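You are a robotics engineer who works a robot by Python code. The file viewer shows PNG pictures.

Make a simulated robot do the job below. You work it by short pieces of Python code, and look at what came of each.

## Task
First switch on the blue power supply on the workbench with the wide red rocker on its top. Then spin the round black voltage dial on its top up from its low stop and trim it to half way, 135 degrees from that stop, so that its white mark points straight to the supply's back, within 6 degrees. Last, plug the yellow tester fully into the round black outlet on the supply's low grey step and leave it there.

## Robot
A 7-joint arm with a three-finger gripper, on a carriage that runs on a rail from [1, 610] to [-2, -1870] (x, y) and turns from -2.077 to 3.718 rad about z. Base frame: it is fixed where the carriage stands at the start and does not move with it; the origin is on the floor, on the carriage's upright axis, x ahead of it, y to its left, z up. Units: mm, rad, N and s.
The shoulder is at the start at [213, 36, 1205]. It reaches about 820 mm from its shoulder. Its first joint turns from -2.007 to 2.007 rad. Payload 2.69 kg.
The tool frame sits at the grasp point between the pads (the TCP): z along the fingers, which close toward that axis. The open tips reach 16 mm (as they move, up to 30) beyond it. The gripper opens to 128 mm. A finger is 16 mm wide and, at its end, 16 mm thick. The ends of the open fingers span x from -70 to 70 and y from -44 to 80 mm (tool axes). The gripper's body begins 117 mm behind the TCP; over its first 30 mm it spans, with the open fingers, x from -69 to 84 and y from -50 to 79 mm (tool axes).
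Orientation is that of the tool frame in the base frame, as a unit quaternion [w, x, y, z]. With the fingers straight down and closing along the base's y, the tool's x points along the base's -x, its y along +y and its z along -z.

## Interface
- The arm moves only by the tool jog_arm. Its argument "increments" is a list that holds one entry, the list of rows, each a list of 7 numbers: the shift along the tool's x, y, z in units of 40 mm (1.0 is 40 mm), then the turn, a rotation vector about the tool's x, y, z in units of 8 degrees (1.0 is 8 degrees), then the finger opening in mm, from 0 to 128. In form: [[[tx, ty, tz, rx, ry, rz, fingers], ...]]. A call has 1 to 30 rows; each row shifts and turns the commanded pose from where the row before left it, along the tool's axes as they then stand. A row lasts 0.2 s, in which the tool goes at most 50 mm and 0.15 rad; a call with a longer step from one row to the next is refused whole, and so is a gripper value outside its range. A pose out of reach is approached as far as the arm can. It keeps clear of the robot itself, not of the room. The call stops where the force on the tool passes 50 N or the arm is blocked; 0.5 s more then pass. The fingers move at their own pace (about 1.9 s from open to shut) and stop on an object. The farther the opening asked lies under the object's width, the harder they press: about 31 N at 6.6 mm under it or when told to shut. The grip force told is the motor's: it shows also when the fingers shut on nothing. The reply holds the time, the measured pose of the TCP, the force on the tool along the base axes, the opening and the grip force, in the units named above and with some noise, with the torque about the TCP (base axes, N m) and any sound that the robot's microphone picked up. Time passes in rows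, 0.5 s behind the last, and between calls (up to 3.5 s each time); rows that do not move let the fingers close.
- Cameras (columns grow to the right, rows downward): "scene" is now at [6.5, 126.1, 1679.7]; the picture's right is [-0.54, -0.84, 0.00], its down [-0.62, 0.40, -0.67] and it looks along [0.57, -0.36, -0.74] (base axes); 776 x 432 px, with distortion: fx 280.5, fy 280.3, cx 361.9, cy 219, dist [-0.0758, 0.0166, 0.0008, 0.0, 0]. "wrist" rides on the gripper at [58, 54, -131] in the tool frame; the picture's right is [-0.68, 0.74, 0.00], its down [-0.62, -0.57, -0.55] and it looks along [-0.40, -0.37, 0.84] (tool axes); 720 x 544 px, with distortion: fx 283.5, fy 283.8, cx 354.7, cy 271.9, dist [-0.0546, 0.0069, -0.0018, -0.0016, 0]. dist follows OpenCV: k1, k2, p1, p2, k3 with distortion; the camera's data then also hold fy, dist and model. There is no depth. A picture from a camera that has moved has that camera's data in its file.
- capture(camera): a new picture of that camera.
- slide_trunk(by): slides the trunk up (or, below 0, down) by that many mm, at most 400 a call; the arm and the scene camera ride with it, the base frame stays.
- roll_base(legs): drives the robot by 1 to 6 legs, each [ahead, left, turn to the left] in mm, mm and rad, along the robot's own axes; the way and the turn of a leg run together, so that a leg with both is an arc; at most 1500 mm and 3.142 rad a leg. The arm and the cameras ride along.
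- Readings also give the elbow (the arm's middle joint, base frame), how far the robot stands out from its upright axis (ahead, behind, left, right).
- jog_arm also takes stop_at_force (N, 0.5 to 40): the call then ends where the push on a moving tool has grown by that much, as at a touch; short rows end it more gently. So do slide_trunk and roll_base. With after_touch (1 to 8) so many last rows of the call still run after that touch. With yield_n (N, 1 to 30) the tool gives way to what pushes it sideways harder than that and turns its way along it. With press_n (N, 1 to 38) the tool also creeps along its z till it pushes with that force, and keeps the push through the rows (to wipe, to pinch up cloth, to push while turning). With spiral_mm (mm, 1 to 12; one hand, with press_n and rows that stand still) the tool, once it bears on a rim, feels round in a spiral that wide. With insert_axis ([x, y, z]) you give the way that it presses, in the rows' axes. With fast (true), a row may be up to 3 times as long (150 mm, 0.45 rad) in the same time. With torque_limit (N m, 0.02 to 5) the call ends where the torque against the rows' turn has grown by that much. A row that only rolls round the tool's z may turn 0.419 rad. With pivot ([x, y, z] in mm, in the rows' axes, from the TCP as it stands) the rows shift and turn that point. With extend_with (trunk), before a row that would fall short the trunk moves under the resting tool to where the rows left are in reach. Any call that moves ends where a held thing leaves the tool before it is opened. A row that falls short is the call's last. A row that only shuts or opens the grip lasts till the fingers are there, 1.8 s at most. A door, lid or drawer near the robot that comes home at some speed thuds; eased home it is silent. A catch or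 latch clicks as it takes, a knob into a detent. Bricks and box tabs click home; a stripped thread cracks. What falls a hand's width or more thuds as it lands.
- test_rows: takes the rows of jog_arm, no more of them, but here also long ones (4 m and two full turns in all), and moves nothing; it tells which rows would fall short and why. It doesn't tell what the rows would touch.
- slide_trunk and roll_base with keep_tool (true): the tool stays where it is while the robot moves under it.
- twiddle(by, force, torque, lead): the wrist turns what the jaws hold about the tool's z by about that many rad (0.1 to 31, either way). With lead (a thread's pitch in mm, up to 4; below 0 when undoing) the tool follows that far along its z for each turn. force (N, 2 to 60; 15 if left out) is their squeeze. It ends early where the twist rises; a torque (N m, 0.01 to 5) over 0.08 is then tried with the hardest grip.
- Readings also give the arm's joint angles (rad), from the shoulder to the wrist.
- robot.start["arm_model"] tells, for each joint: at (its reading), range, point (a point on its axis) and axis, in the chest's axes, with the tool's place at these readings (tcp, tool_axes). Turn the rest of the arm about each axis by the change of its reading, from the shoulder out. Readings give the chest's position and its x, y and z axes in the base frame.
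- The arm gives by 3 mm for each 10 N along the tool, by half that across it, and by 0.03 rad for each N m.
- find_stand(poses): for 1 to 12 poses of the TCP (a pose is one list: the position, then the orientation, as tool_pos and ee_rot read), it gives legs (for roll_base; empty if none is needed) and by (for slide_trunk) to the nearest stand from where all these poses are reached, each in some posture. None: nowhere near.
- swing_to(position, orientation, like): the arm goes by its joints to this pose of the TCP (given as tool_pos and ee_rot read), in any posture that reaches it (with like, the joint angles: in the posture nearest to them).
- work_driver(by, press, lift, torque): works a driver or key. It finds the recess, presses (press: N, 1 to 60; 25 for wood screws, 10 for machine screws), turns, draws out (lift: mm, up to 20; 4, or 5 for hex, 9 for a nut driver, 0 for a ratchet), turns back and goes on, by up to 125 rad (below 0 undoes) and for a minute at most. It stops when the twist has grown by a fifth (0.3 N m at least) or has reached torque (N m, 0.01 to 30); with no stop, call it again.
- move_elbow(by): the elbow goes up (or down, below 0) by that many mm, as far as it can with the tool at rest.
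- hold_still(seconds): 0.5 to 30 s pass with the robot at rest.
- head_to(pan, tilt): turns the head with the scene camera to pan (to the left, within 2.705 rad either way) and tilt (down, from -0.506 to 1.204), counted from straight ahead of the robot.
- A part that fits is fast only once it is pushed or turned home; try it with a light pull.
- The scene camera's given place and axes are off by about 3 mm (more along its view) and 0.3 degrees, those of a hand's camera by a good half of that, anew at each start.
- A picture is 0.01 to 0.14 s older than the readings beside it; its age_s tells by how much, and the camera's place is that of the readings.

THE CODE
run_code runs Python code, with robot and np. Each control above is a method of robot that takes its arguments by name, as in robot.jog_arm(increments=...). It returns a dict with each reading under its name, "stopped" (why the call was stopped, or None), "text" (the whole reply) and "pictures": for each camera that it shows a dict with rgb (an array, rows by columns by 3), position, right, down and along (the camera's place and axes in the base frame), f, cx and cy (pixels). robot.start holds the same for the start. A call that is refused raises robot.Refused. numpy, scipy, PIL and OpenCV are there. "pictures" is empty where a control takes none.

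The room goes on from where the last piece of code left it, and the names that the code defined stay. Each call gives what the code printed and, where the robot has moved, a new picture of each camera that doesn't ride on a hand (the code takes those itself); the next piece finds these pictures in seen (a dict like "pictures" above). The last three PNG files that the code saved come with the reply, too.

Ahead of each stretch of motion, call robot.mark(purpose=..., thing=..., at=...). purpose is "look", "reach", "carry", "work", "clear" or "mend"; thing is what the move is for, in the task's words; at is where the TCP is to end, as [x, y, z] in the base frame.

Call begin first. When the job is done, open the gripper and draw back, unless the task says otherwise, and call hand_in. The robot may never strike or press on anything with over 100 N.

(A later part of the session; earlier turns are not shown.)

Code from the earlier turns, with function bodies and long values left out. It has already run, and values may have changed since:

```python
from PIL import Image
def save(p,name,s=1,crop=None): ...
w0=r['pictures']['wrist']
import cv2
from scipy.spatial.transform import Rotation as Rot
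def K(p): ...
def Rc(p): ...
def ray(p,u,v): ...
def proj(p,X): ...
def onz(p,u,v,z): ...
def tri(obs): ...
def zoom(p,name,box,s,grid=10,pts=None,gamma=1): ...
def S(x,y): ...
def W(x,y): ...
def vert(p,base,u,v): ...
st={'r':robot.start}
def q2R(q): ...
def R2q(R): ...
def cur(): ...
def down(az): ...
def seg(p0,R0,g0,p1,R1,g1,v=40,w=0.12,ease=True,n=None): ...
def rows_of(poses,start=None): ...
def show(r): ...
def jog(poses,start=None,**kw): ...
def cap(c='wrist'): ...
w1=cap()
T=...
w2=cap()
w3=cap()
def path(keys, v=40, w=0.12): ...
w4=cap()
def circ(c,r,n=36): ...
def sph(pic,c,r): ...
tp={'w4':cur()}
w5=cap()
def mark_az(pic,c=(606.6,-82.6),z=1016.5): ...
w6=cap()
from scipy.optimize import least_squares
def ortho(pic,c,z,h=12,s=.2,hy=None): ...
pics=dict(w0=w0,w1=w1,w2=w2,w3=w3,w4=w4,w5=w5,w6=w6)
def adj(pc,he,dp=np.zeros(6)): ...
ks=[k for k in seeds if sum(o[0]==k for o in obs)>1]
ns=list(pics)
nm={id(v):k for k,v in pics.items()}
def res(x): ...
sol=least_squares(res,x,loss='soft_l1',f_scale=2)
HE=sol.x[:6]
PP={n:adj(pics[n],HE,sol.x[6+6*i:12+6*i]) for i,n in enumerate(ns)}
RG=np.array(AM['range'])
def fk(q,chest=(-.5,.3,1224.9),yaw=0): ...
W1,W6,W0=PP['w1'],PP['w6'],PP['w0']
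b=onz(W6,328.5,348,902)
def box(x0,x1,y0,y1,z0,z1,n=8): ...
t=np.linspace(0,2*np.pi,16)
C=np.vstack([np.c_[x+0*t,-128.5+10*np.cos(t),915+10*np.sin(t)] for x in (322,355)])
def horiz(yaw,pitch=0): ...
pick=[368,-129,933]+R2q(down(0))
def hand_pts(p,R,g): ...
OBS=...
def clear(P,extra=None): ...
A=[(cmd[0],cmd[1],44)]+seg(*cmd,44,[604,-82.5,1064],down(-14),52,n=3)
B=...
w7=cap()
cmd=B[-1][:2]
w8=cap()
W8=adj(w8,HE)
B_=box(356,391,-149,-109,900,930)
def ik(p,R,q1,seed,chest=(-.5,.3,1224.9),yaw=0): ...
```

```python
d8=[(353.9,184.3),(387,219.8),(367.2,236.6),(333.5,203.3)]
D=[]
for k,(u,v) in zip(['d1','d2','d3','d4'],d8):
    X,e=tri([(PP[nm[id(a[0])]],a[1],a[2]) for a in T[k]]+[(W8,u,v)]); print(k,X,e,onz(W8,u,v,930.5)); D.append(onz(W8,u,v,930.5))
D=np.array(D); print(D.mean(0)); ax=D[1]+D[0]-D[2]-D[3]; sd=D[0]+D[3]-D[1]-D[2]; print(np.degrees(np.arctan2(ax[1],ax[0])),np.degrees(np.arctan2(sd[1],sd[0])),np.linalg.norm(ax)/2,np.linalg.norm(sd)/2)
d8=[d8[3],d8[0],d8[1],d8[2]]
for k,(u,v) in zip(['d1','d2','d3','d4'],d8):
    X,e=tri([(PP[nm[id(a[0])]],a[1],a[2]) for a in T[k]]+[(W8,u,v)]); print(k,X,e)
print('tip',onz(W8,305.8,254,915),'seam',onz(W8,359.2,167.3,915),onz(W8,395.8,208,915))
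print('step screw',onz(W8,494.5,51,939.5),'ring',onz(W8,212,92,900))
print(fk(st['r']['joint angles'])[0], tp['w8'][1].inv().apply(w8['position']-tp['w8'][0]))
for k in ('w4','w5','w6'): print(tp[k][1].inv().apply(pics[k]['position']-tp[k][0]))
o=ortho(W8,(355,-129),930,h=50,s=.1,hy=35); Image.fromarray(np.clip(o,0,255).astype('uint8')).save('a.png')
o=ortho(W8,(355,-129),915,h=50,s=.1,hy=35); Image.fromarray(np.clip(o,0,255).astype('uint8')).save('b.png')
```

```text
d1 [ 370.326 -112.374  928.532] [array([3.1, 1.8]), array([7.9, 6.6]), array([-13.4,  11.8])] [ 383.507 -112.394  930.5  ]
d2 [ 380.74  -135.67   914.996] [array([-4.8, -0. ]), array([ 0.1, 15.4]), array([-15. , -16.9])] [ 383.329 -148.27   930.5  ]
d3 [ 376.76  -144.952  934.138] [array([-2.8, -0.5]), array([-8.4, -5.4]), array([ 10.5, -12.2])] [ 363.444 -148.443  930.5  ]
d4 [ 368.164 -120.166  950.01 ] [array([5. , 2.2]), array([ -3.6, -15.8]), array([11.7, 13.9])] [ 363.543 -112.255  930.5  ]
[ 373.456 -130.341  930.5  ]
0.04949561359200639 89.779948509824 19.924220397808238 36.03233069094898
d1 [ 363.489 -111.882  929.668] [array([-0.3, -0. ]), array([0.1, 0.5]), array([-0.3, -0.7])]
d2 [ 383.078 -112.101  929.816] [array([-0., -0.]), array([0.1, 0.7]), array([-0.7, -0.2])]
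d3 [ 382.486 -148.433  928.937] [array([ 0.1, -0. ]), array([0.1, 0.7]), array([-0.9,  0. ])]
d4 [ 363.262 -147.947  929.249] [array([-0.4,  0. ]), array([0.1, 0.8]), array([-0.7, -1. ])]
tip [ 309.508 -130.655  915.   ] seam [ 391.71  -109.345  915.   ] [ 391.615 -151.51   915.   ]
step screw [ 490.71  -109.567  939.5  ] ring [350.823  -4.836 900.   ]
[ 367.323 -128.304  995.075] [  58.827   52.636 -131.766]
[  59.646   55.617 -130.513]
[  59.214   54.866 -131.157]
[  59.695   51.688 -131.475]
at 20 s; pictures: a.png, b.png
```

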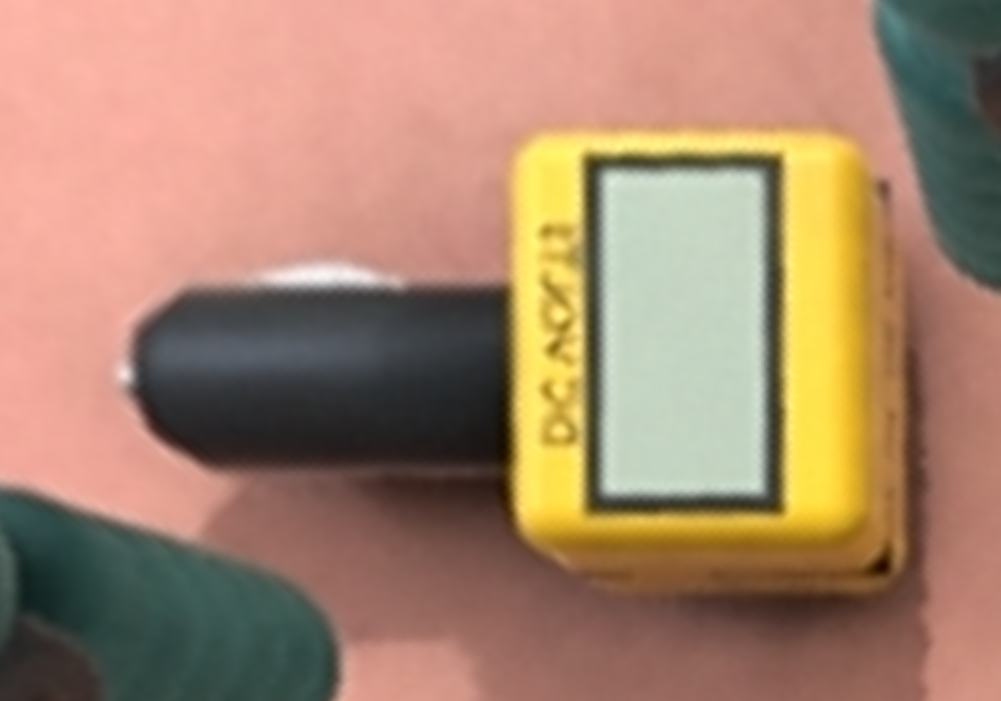

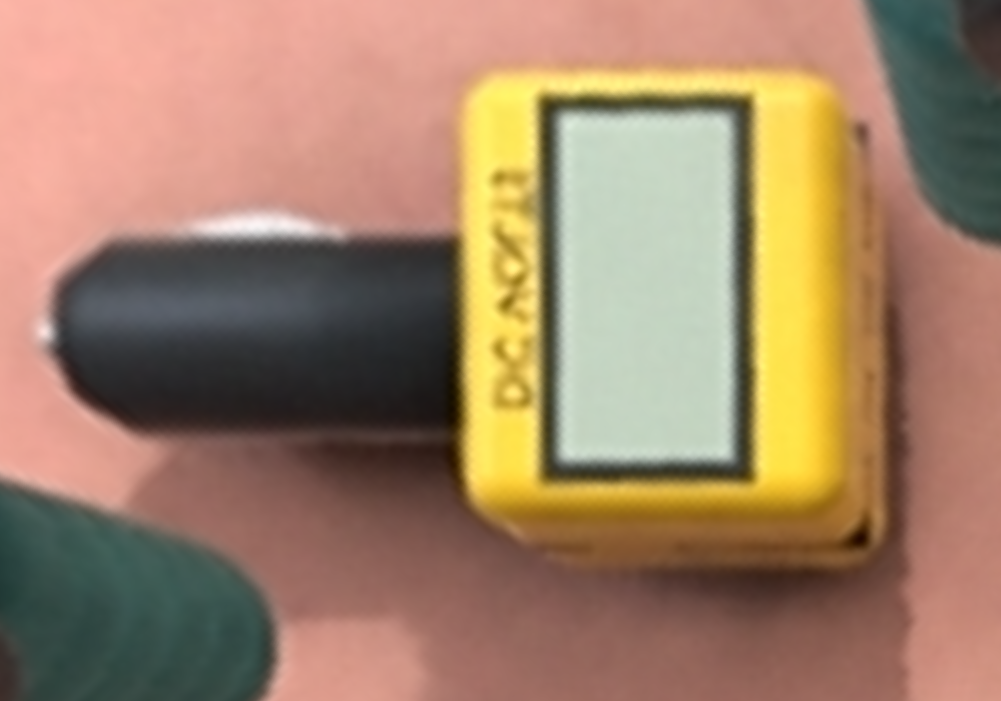

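```python
robot.mark(purpose='reach',thing='yellow tester',at=[368,-129.5,933])
P=seg(*cmd,68,[367.9,-129.3,933],down(0),64,v=20)
P+=[(P[-1][0],P[-1][1],g) for g in (52,30,30,30)]
jog(P,start=cmd); cmd=P[-1][:2]
w9=cap(); tp['w9']=cur(); zoom(w9,'a.png',(250,170,450,340),6)
```

```text
time: 23.0
tool_pos: [367.8, -129.2, 932.6]
ee_rot: [-0.003, 0.705, 0.709, -0.001]
contact_force: [1.1, 0.1, 0.0]
mean force: [0.06, 0.08, 0.06]
ft_torque: [-0.01, -0.02, 0.02]
grip_width: 46.4
finger_force: 30.6
joint angles: [-0.581, 1.464, 0.648, 2.302, -0.066, 0.227, 0.635]
elbow: [318.6, -69.3, 1432.3]
joints allow a turn about the tool's z of: [2.443, -6.283]
trunk travel left (down, up): [-842.0, 148.0]
robot x, y, heading: [-0.2, -1.9, 0.005]
stands out: [447.0, 219.0, 820.0, 2080.0]
chest position: [0.8, -0.4, 1227.2]
chest axes: [[1.0, 0.0, 0.0], [0.0, 1.0, 0.0], [0.0, 0.0, 1.0]]
head pan, tilt: [-0.569, 0.834]
at 23 s; pictures: scene, a.png
```

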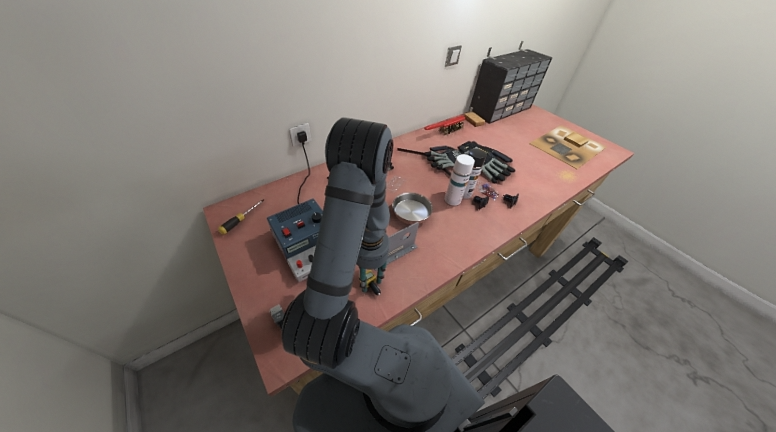

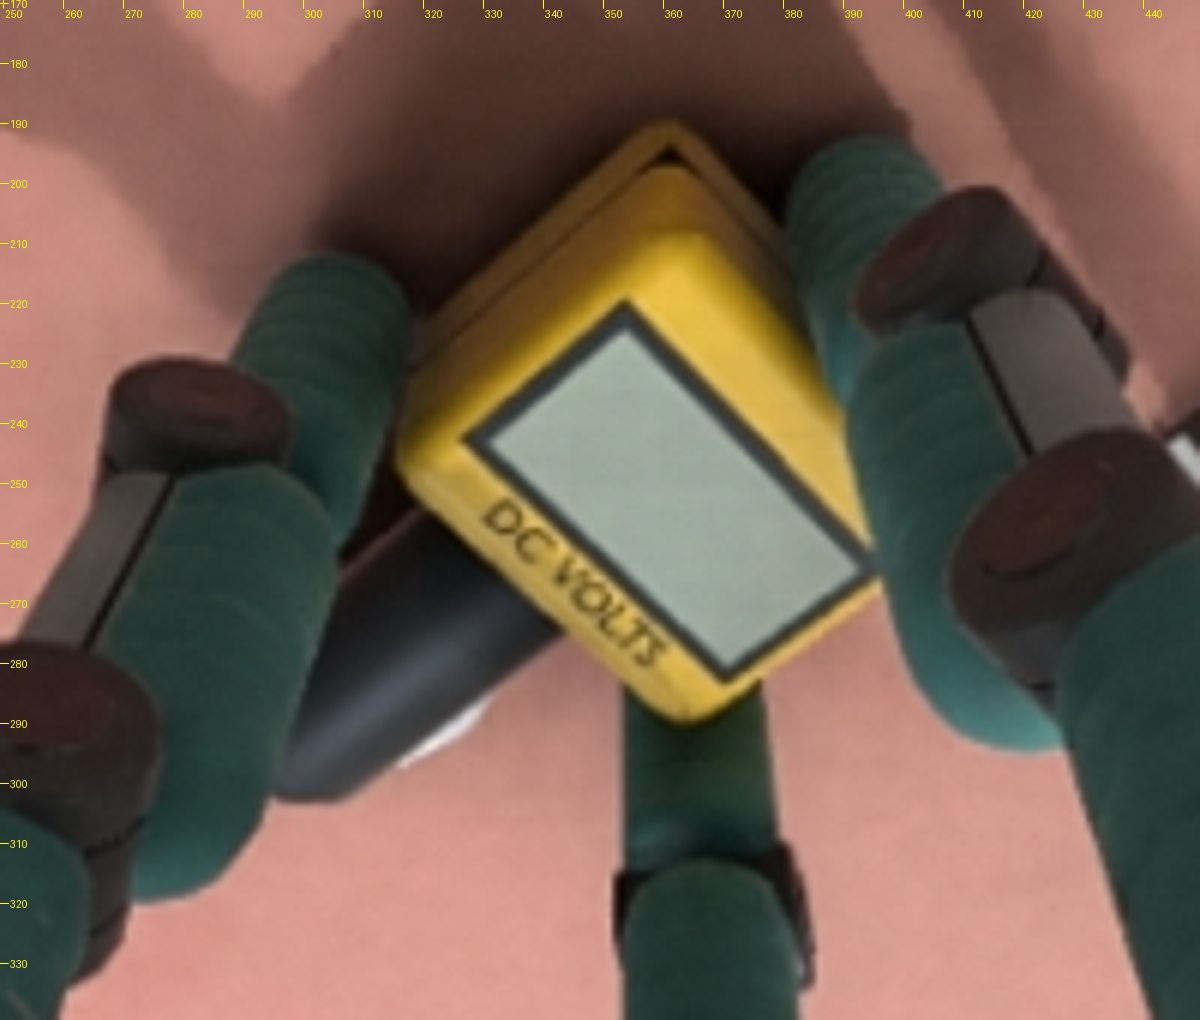

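```python
robot.mark(purpose='carry',thing='yellow tester',at=[375,-100,1025])
P=path([(cmd[0],cmd[1],30),([368,-126,975],down(0),30),([375,-100,1025],down(0),30)],v=30)
jog(P,start=cmd); cmd=P[-1][:2]
w10=cap(); zoom(w10,'a.png',(250,170,450,340),6)
if abs(st['r']['grip_width']-46.4)<2 and not st['r']['stopped']:
    show(robot.roll_base(legs=[[0,400,0]],keep_tool=True))
    w11=cap(); save(w11,'b.png',1.5)
```

```text
time: 24.5
tool_pos: [375.8, -100.1, 1025.1]
ee_rot: [0.0, 0.705, 0.709, -0.001]
contact_force: [-0.4, 0.1, -0.3]
ft_torque: [-0.04, -0.01, 0.01]
grip_width: 46.4
finger_force: 30.7
joint angles: [-0.583, 1.375, 0.297, 2.332, -0.159, 0.593, 0.627]
elbow: [272.4, 6.7, 1491.3]
joints allow a turn about the tool's z of: [2.269, -3.665]
trunk travel left (down, up): [-842.0, 148.0]
robot x, y, heading: [-0.2, -1.9, 0.005]
stands out: [453.0, 219.0, 820.0, 2080.0]
chest position: [0.7, -0.3, 1227.2]
chest axes: [[1.0, 0.0, 0.0], [0.0, 1.0, -0.0001], [0.0, 0.0001, 1.0]]
head pan, tilt: [-0.571, 0.834]
time: 33.1
tool_pos: [376.0, -97.7, 1026.0]
ee_rot: [0.002, 0.704, 0.71, -0.001]
contact_force: [0.0, 0.2, 0.8]
ft_torque: [-0.02, -0.03, 0.0]
grip_width: 46.4
finger_force: 30.5
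joint angles: [0.445, 0.747, 0.878, 1.178, -0.354, 1.274, 0.019]
elbow: [292.2, 108.7, 1381.4]
trunk travel left (down, up): [-844.0, 146.0]
robot x, y, heading: [-0.1, 401.9, 0.003]
stands out: [453.0, 218.0, 418.0, 2483.0]
chest position: [-0.2, 403.1, 1225.8]
chest axes: [[1.0, 0.003, 0.0], [-0.003, 1.0, -0.0004], [0.0, 0.0004, 1.0]]
head pan, tilt: [-0.569, 0.834]
at 33 s; pictures: scene, a.png, b.png
```

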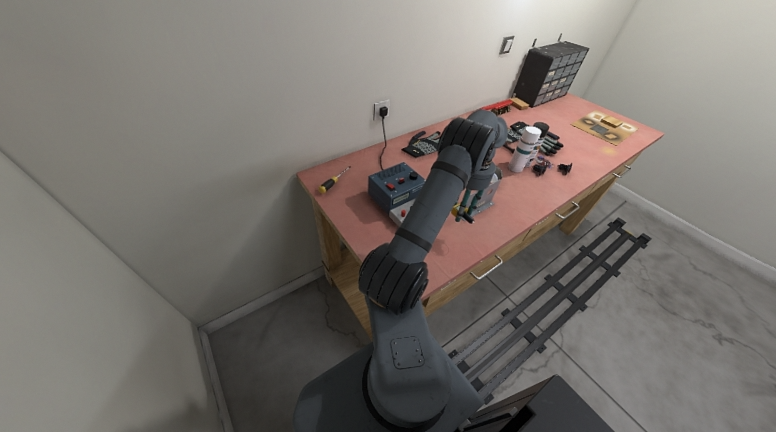

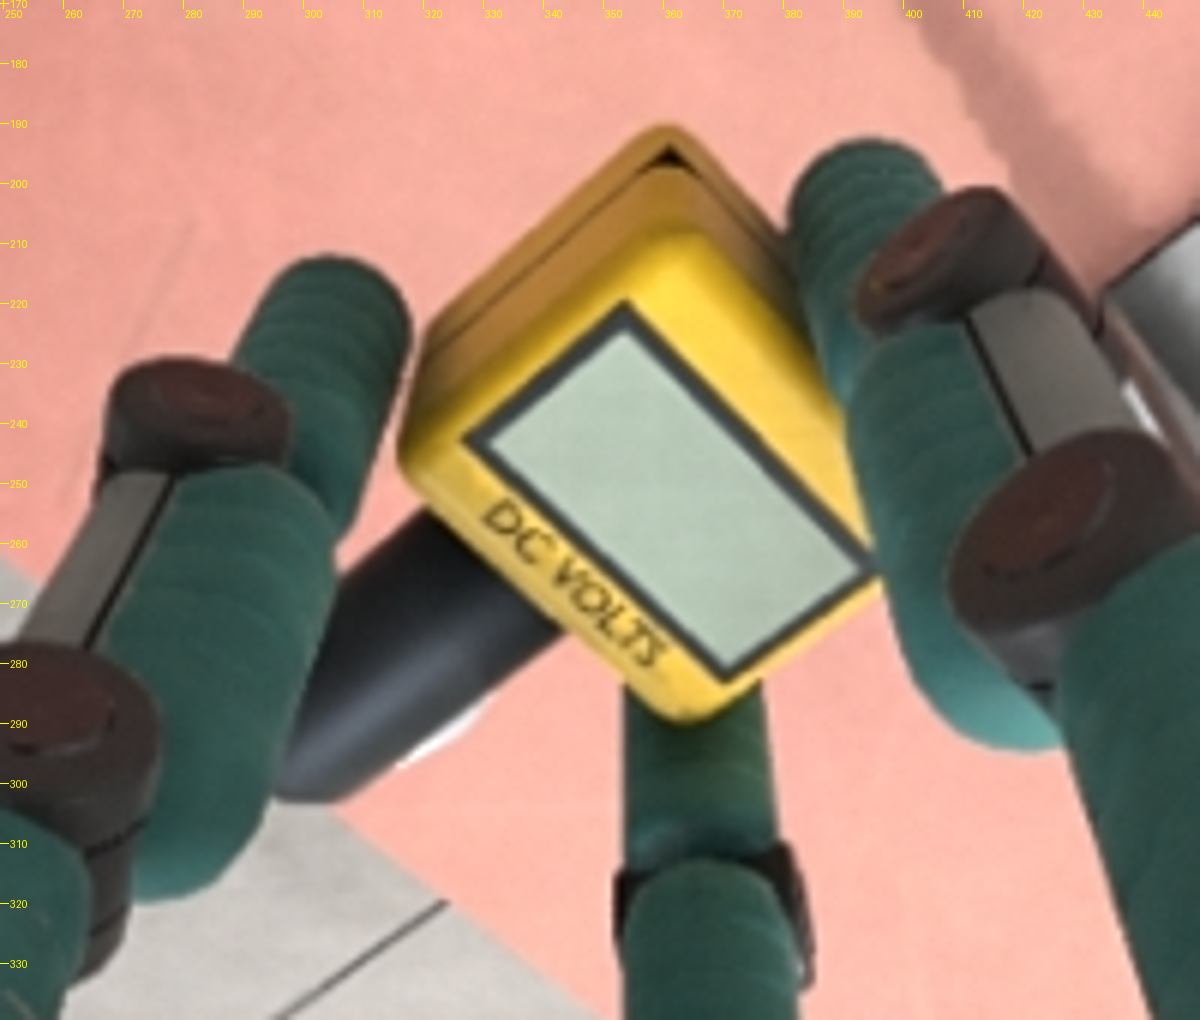

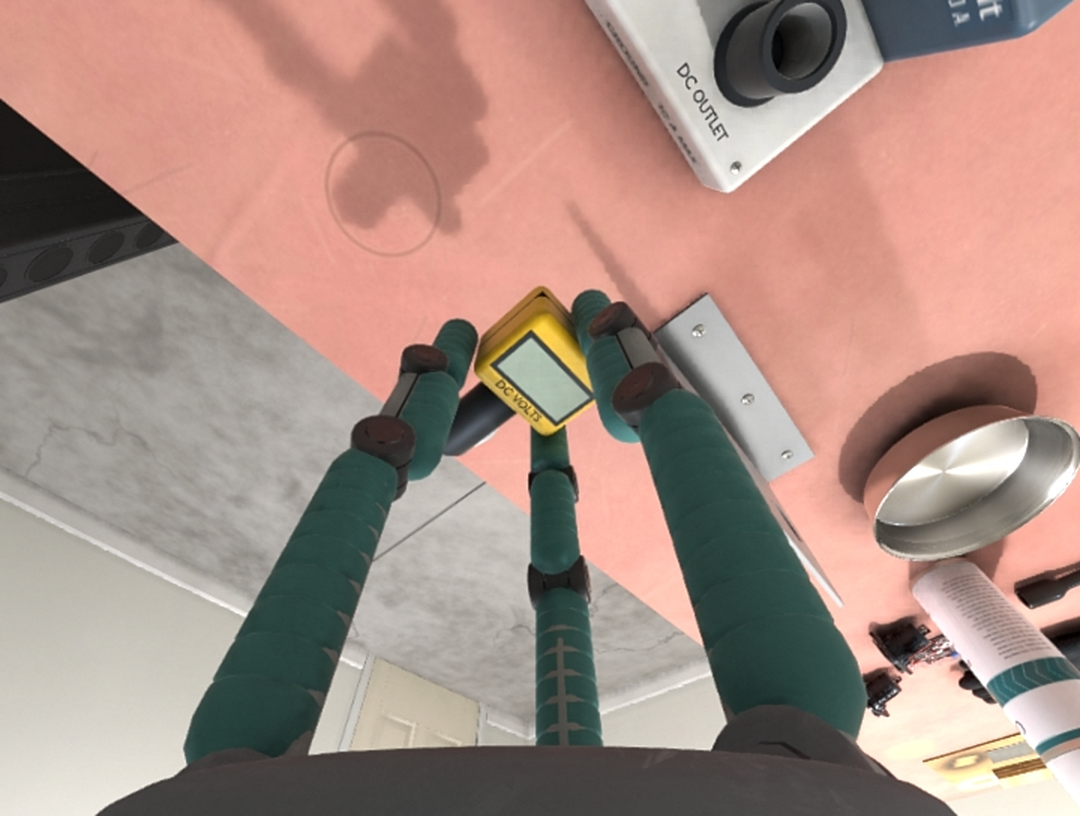

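```python
tp['w11']=cur(); pics.update(w8=w8,w9=w9,w11=w11)
cp=np.mean([tp[k][1].inv().apply(pics[k]['position']-tp[k][0]) for k in tp],0)
cR=Rot.concatenate([tp[k][1].inv()*Rot.from_matrix(Rc(pics[k])) for k in tp]).mean().as_matrix()
def toolcam(pic):
    q=dict(pic); q['position']=cp; q['right'],q['down'],q['along']=cR.T; return adj(q,HE)
print(cp,cR.T)
TC=toolcam(w10)
dd=[(353.5,219),(397,264.3),(370.3,283.5),(326,242.5)]
for z in (1,2.5,4):
    D=np.array([onz(TC,u,v,z) for u,v in dd]); ax=D[1]+D[0]-D[2]-D[3]; sd=D[0]+D[3]-D[1]-D[2]
    print(z,D.mean(0),np.degrees(np.arctan2(ax[1],ax[0])),np.degrees(np.arctan2(sd[1],sd[0])),np.linalg.norm(ax)/2,np.linalg.norm(sd)/2)
t=np.linspace(0,2*np.pi,20)
TM=np.vstack([box(-21,21,-12.5,23.5,3,33)]+[np.c_[9.6*np.cos(t),y+0*t,18+9.6*np.sin(t)] for y in (-12.5,-30,-48)])
zoom(TC,'a.png',(270,170,420,320),7,pts=proj(TC,TM))
W11=adj(w11,HE); zoom(W11,'b.png',(460,0,600,130),7,pts=proj(W11,np.vstack([circ([516.8,-78.2,972.7],14.5),[[490.4,-108.3,939.5]]])))
RI=horiz(-22); TIP=np.array([0,-58,18.]); OUT=np.array([516.8,-78.2,973])
hov=OUT+[0,0,22]-RI.apply(TIP); print(hov)
cmd=(np.array([375.6,-98.2,1025.6]),cur()[1])
P=seg(*cmd,30,hov,RI,30,v=40,w=0.14)
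ex=np.array([[0,-50,18,10],[0,-30,18,10],[0,5,18,30]])
print(len(P),clear(P,ex)); Q=seg(hov,RI,30,hov-[0,0,64],RI,30,n=4); print(clear(Q),clear([(Q[-1][0],RI,66)]))
print(robot.test_rows(increments=[rows_of(P+Q,cmd)])['text'])
```

```text
[  59.172   53.981 -131.106] [[-0.676  0.737 -0.001]
 [-0.616 -0.566 -0.548]
 [-0.404 -0.37   0.836]]
1 [1.07  6.785 1.   ] 90.48203542189577 0.5163124745505919 19.343040850530762 35.59303708776623
2.5 [0.41  6.245 2.5  ] 90.48203542189582 0.5163124745505914 19.56255310540139 35.99696053957528
4 [-0.251  5.706  4.   ] 90.48203542189577 0.5163124745505857 19.78206536027202 36.40088399138429
[ 500.111  -71.457 1053.   ]
15 {'plate': 44, 'supply': 35, 'step': 45, 'dial': 53, 'fuse': 72, 'posts': 62, 'outlet': 15, 'lamp': 116, 'bench': 78}
{'plate': 85, 'supply': 26, 'step': 21, 'dial': 54, 'fuse': 69, 'posts': 18, 'outlet': -3, 'lamp': 82, 'bench': 29} {'plate': 69, 'supply': 20, 'step': 12, 'dial': 59, 'fuse': 66, 'posts': 1, 'outlet': 8, 'lamp': 82, 'bench': 29}
every row is in reach
at 33 s; pictures: scene, a.png, b.png
```

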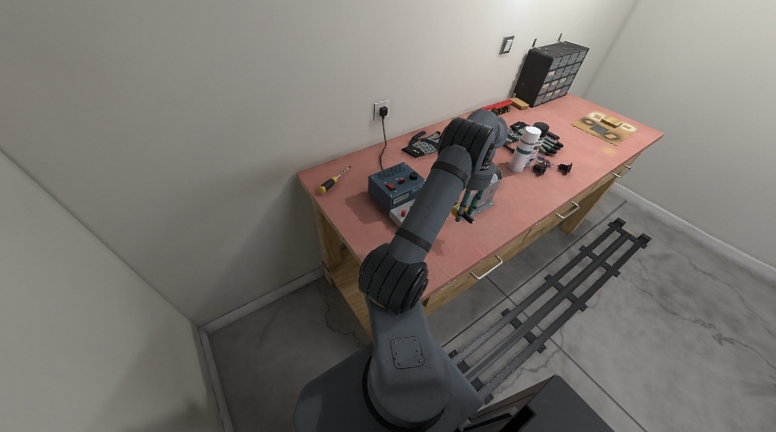

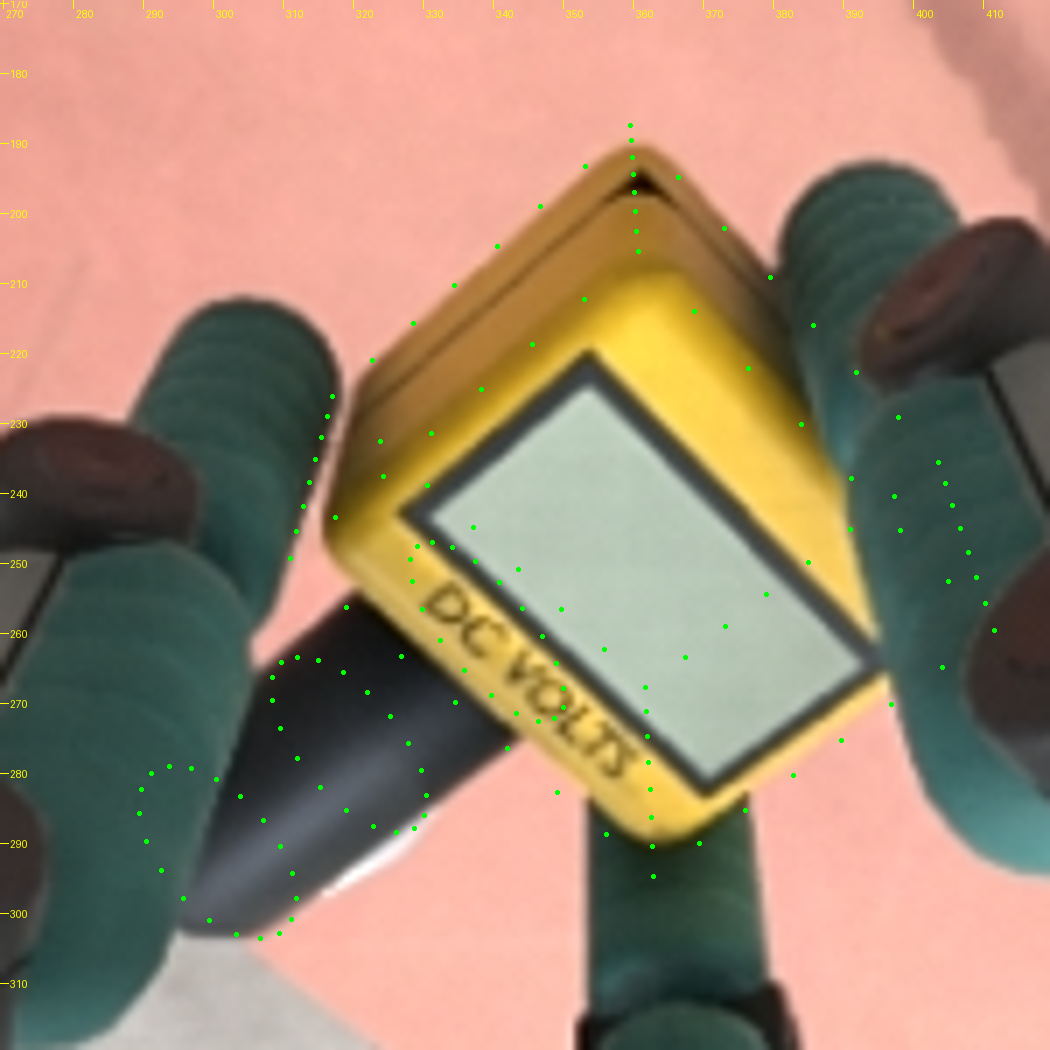

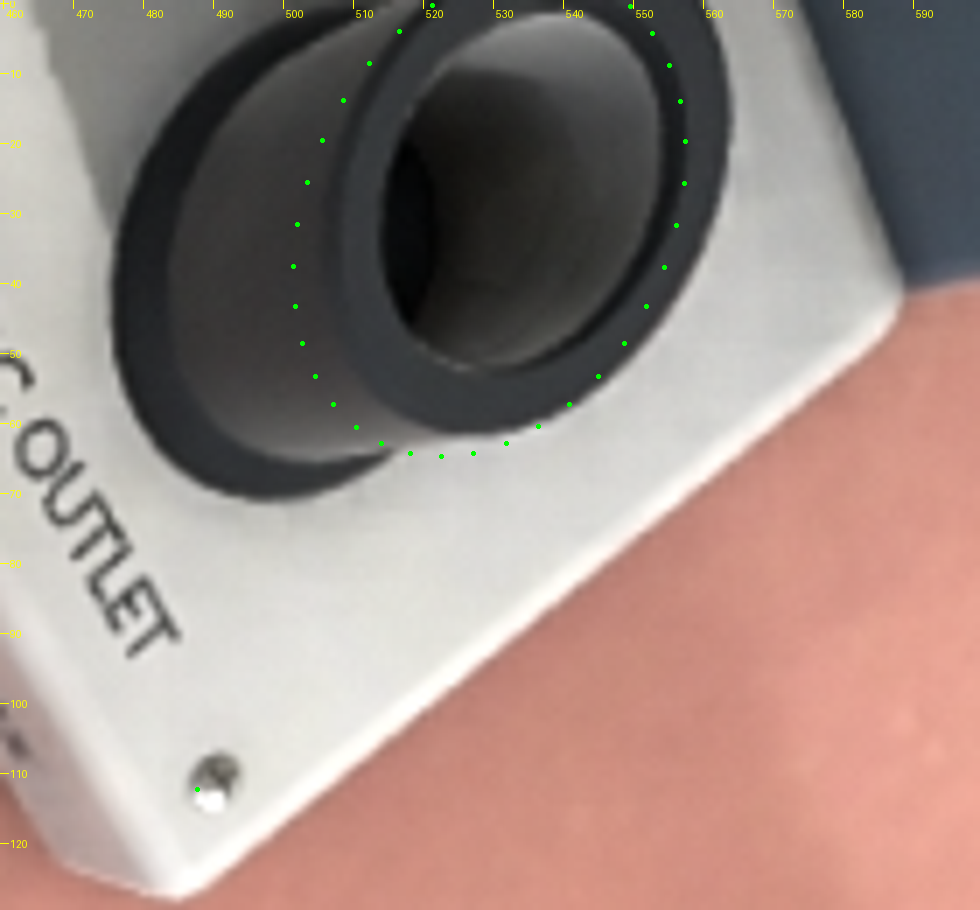

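```python
hov=np.array([517.5,-78.2,974])+[0,0,20]-RI.apply(TIP)
P=seg(*cmd,30,hov,RI,30,v=40,w=0.14)
robot.mark(purpose='carry',thing='yellow tester',at=[float(x) for x in hov])
jog(P,start=cmd); cmd=P[-1][:2]; print(hov,R2q(RI))
w12=cap(); tp['w12']=cur(); pics['w12']=w12; save(w12,'a.png',2)
s12=cap('scene'); zoom(s12,'b.png',(350,150,480,280),8)
```

```text
time: 36.6
tool_pos: [500.5, -70.1, 1051.2]
ee_rot: [0.587, 0.586, 0.394, 0.396]
contact_force: [-0.3, -0.1, -0.3]
ft_torque: [0.03, -0.01, -0.02]
grip_width: 46.4
finger_force: 30.9
joint angles: [-0.222, 1.726, 1.351, 1.421, 1.48, 1.698, -1.752]
elbow: [235.0, 149.6, 1254.6]
joints allow a turn about the tool's z of: [5.411, -2.094]
trunk travel left (down, up): [-844.0, 146.0]
robot x, y, heading: [-0.1, 401.9, 0.003]
stands out: [542.0, 219.0, 418.0, 2483.0]
chest position: [0.0, 402.3, 1226.3]
chest axes: [[1.0, 0.003, 0.0], [-0.003, 1.0, 0.0001], [0.0, -0.0001, 1.0]]
head pan, tilt: [-0.569, 0.834]
[ 500.811  -71.457 1052.   ] [0.5862180894121044, 0.5862180894121045, 0.3954090940355596, 0.3954090940355595]
at 37 s; pictures: scene, a.png, b.png
```

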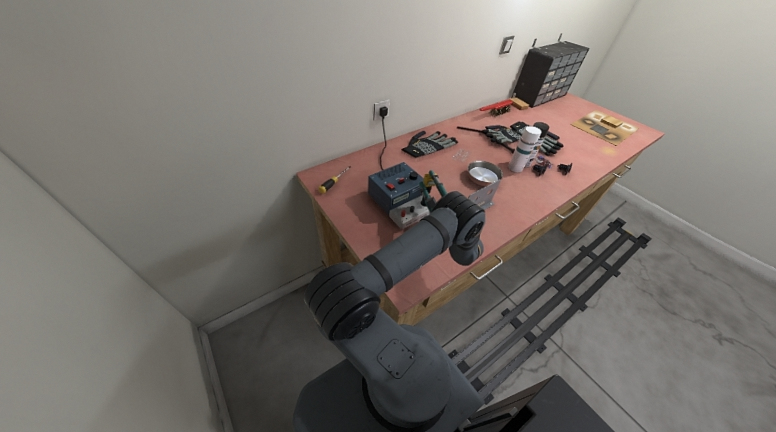

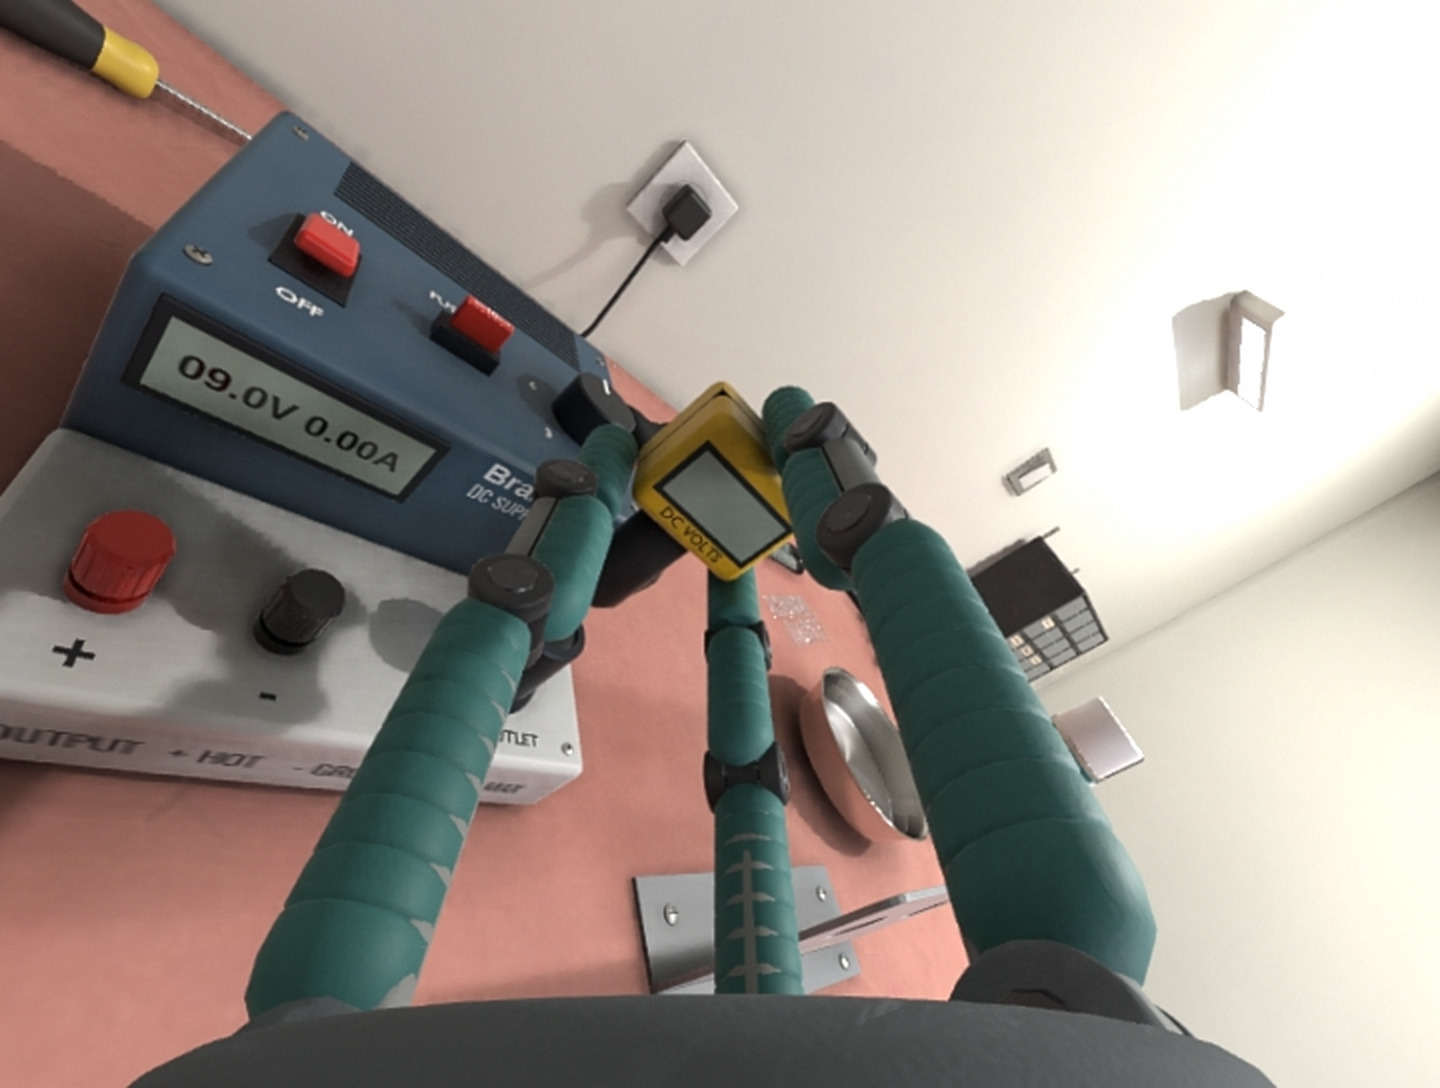

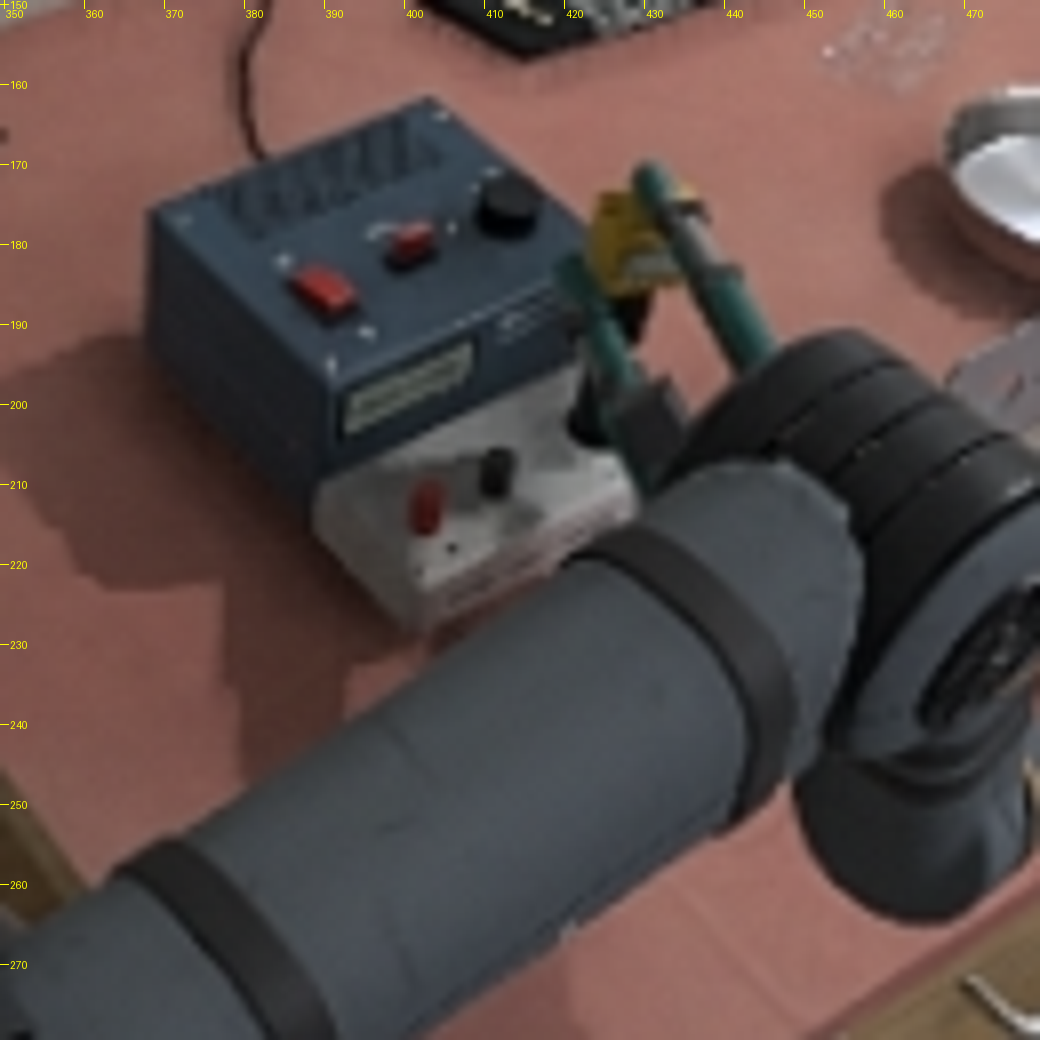

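```python
XB=dict(zip(ks,sol.x[6+6*len(ns):].reshape(-1,3)))
pics=dict(w0=w0,w1=w1,w2=w2,w3=w3,w4=w4,w5=w5,w6=w6,w7=w7,w8=w8,w10=w10,w11=w11,w12=w12)
PQ={n:PP.get(n) or adj(p,HE) for n,p in pics.items()}
seeds={'OFF':('w4',504.5,146,999.2,9),'ON':('w4',500,228,999.2,8),'3':('w4',376.5,188,999.2,4),'15':('w4',326,199,999.2,4.5),'sFL':('w4',541,128.5,1000,5),'sFR':('w4',308.7,177.8,1000,5),'sBL':('w4',523.7,276.7,1000,5),'sBR':('w4',347.3,307,1000,5),
'FUSE':('w6',284,135,999.2,8),'6':('w6',330,202.5,999.2,4),'minus':('w4',423.5,14,939,5),'plus':('w1',271.5,84.5,939,5),'LET':('w4',311,45,939,4.5),'stR':('w4',287,49.3,939.7,4.5),'pl0':('w8',467,199,903,7),'pl1':('w4',105.5,32,903,7),'pl2':('w4',39.5,57,903,7),'ring':('w0',244.5,268,899.5,40)}
obs=[];X0={}
for k,(ref,u,v,z,h) in seeds.items():
    ref=PQ[ref]; c=onz(ref,u,v,z); X0[k]=c; t=ortho(ref,c,z,h).mean(2); out=[]
    for n,pc in PQ.items():
        if (c-pc['position'])@pc['along']<50: continue
        uv=proj(pc,c)[0]
        if not(8<uv[0]<712 and 8<uv[1]<490): continue
        m=cv2.matchTemplate(cv2.GaussianBlur(ortho(pc,c,z,h+5).mean(2),(0,0),3),cv2.GaussianBlur(t,(0,0),3),cv2.TM_CCOEFF_NORMED); _,sc,_,loc=cv2.minMaxLoc(m)
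        d=np.array(loc)*.2-5
        if sc>.72 and abs(d).max()<4.8: obs.append((k,n,proj(pc,c+[*d,0])[0])); out.append((n,round(sc,2),d.round(1).tolist()))
    print(k,[o for o in out if o[0] in('w7','w8','w10','w11','w12')])
zoom(PQ['w12'],'a.png',(220,250,360,390),8,pts=proj(PQ['w12'],np.vstack([circ([517,-78.2,974],14.5),circ([517,-78.2,940],17.5),[XB['stR']]])),gamma=.6)
zoom(PQ['w10'],'b.png',(460,0,600,130),7,pts=proj(PQ['w10'],np.vstack([circ([517,-78.2,974],14.5),[XB['stR']]])),gamma=.6)
zoom(PQ['w7'],'c.png',(280,240,340,300),14,pts=proj(PQ['w7'],np.vstack([circ([517,-78.2,974],14.5),[XB['stR']]])),gamma=.6)
```

```text
OFF [('w7', 0.99, [1.2, -0.8]), ('w12', 0.99, [4.0, -1.6])]
ON [('w7', 0.99, [1.0, -0.8])]
3 [('w7', 0.99, [1.2, -0.4]), ('w12', 0.96, [4.4, -2.4])]
15 []
sFL [('w7', 0.94, [1.0, -1.0]), ('w12', 0.78, [4.2, -1.4])]
sFR [('w7', 0.89, [2.0, 0.0])]
sBL []
sBR [('w7', 0.92, [1.0, 0.0])]
FUSE [('w7', 0.99, [1.0, -0.6])]
6 [('w7', 0.99, [1.0, -0.6])]
minus [('w12', 0.98, [2.6, -1.6])]
plus [('w12', 0.99, [2.4, -1.6])]
LET [('w8', 0.98, [0.6, -1.4]), ('w10', 0.99, [0.0, 1.0]), ('w11', 0.98, [2.0, -0.6]), ('w12', 0.97, [2.6, -2.4])]
stR [('w7', 0.94, [0.8, -0.6]), ('w8', 0.95, [0.2, -1.6]), ('w10', 0.95, [-0.2, 0.8]), ('w11', 0.94, [1.8, -0.6]), ('w12', 0.81, [2.6, -2.6])]
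pl0 [('w8', 1.0, [0.0, 0.0]), ('w10', 0.98, [-0.4, 2.8]), ('w11', 0.96, [1.8, 1.0])]
pl1 [('w10', 0.8, [0.4, -0.2]), ('w11', 0.75, [2.4, -2.2])]
pl2 [('w11', 0.74, [2.8, -2.8])]
ring []
at 37 s; pictures: a.png, b.png, c.png
```

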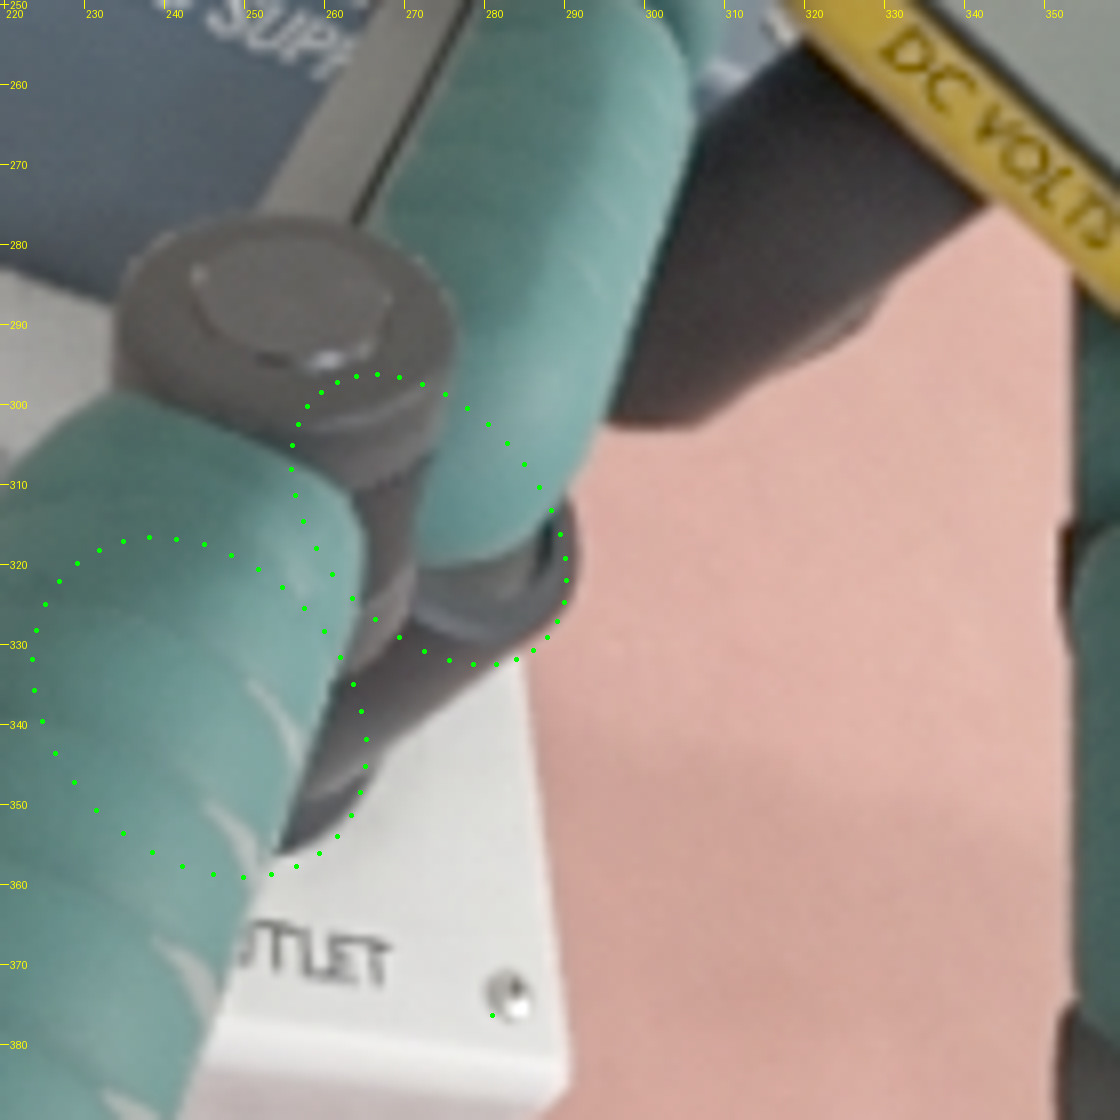

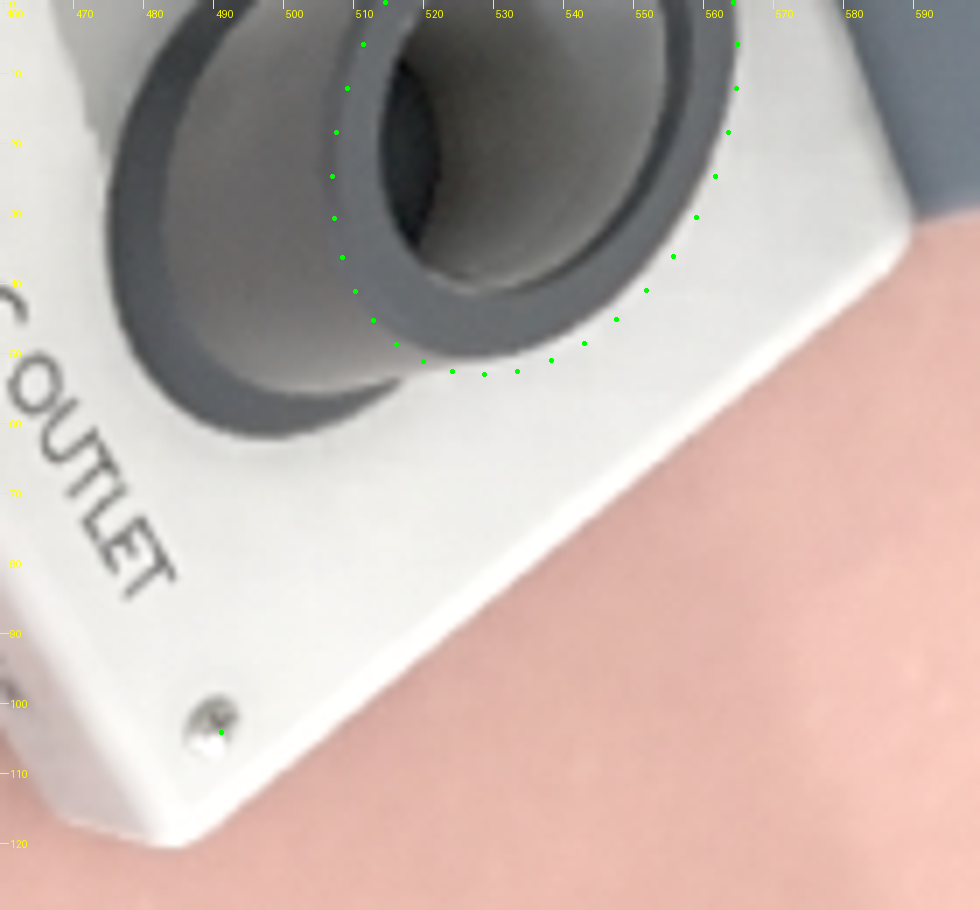

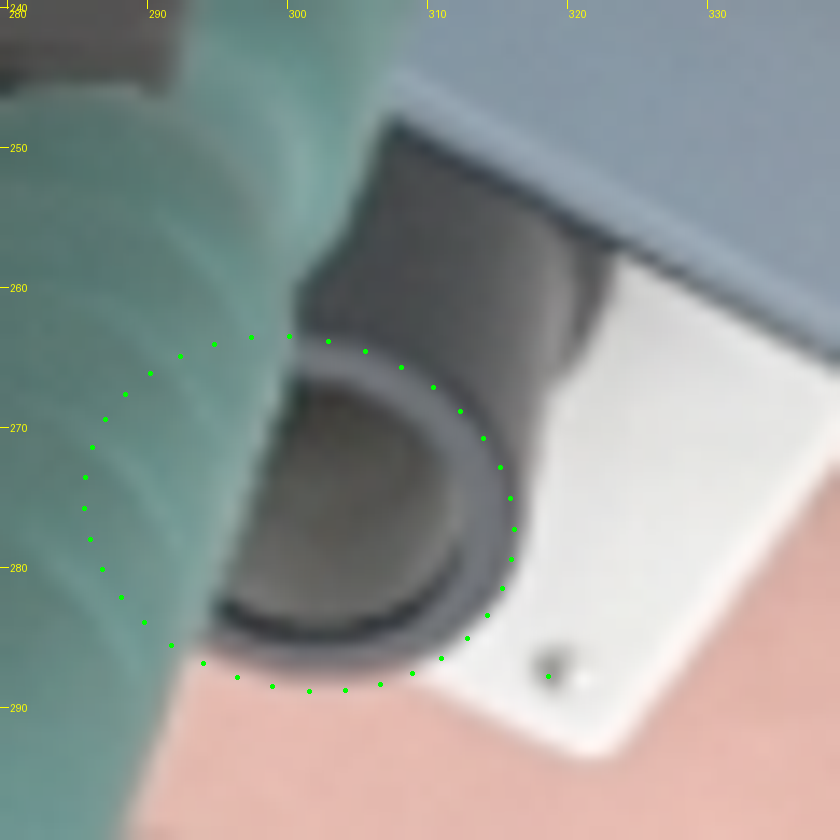

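```python
ns=list(pics); ks=[k for k in seeds if sum(o[0]==k for o in obs)>1]
obs2=obs+[('outlet','w0',np.array([285,370.5])),('outlet','w1',np.array([209.7,197.8])),('outlet','w4',np.array([333.2,78.3]))]; ks.append('outlet'); X0['outlet']=np.array([517,-78,974.])
rim={'w10':[(507.7,24),(513,43),(526,50.5),(546,43.5),(560,24),(565,5)],'w11':[(508,35),(513,53.5),(527,61.5),(547,53.5),(560,35),(564,16),(517,8)],'w7':[(301,263.5),(311,267.5),(316,277),(311,285.7),(302,287.3)],'w12':[(271,326.3),(281,329.8),(288.5,326),(290.7,319),(289.7,312)]}
def res(x):
    he=x[:6]; dp=x[6:6+6*len(ns)].reshape(-1,6); X=x[6+6*len(ns):-1].reshape(-1,3)
    pp={n:adj(pics[n],he,dp[i]) for i,n in enumerate(ns)}
    r=[(proj(pp[n],X[ks.index(k)])[0]-uv)/(.6 if k[0] in 'sp' and k!='plus' else .3) for k,n,uv in obs2 if k in ks]
    r2=[(np.linalg.norm(onz(pp[n],u,v,X[-1][2])-X[-1])-x[-1])/.4 for n in rim for u,v in rim[n]]
    return np.r_[np.ravel(r),r2,he[:3]/1.8,he[3:]/.2,(dp/[.9,.9,.9,.08,.08,.08]).ravel()]
x=np.r_[np.zeros(6+6*len(ns)),np.ravel([X0[k] for k in ks]),14.3]
sol=least_squares(res,x,loss='soft_l1',f_scale=2); HE=sol.x[:6]; print('HE',HE,'rms',np.sqrt(np.mean(sol.fun**2)),'rad',sol.x[-1])
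PP={n:adj(pics[n],HE,sol.x[6+6*i:12+6*i]) for i,n in enumerate(ns)}
XB=dict(zip(ks,sol.x[6+6*len(ns):-1].reshape(-1,3))); print(XB['outlet'],XB['minus'],XB['OFF'],sol.x[6:6+6*len(ns)].reshape(-1,6)[-2:])
TC=toolcam(w12)
def intool(X,pc): return TC['position']+Rc(TC)@(Rc(pc).T@(X-pc['position']))
print('outlet in tool',intool(XB['outlet'],PP['w12']),intool(XB['outlet']-[0,0,40],PP['w12']))
for z in (2,3,4):
    D=np.array([onz(TC,u,v,z) for u,v in dd]); sd=D[0]+D[3]-D[1]-D[2]; print(z,D.mean(0),np.linalg.norm(sd)/2)
print([tri([(PP[nm[id(a[0])]],a[1],a[2]) for a in T[k]]+[(PP['w8'],u,v)])[0] for k,(u,v) in zip(['d1','d2','d3','d4'],d8)])
zoom(TC,'a.png',(270,170,420,320),7,pts=np.vstack([proj(TC,TM),dd]),gamma=.6)
```

```text
HE [ 0.09   0.548 -0.854 -0.021 -0.001  0.069] rms 0.5253166948426945 rad 14.003206136087808
[517.168 -78.278 974.916] [491.405  -8.239 940.392] [ 578.133   24.354 1000.521] [[-0.756 -0.173  1.22  -0.023 -0.032  0.002]
 [ 0.155 -0.071 -1.05   0.    -0.017 -0.002]]
outlet in tool [ -0.655 -76.154  18.354] [  -0.682 -116.156   18.24 ]
2 [0.114 5.77  2.   ] 36.10888782116557
3 [-0.326  5.41   3.   ] 36.378116305830346
4 [-0.766  5.05   4.   ] 36.64734479049514
[array([ 363.98 , -111.202,  932.116]), array([ 383.474, -111.398,  932.27 ]), array([ 382.9  , -147.532,  931.4  ]), array([ 363.767, -147.076,  931.699])]
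at 37 s; pictures: a.png
```

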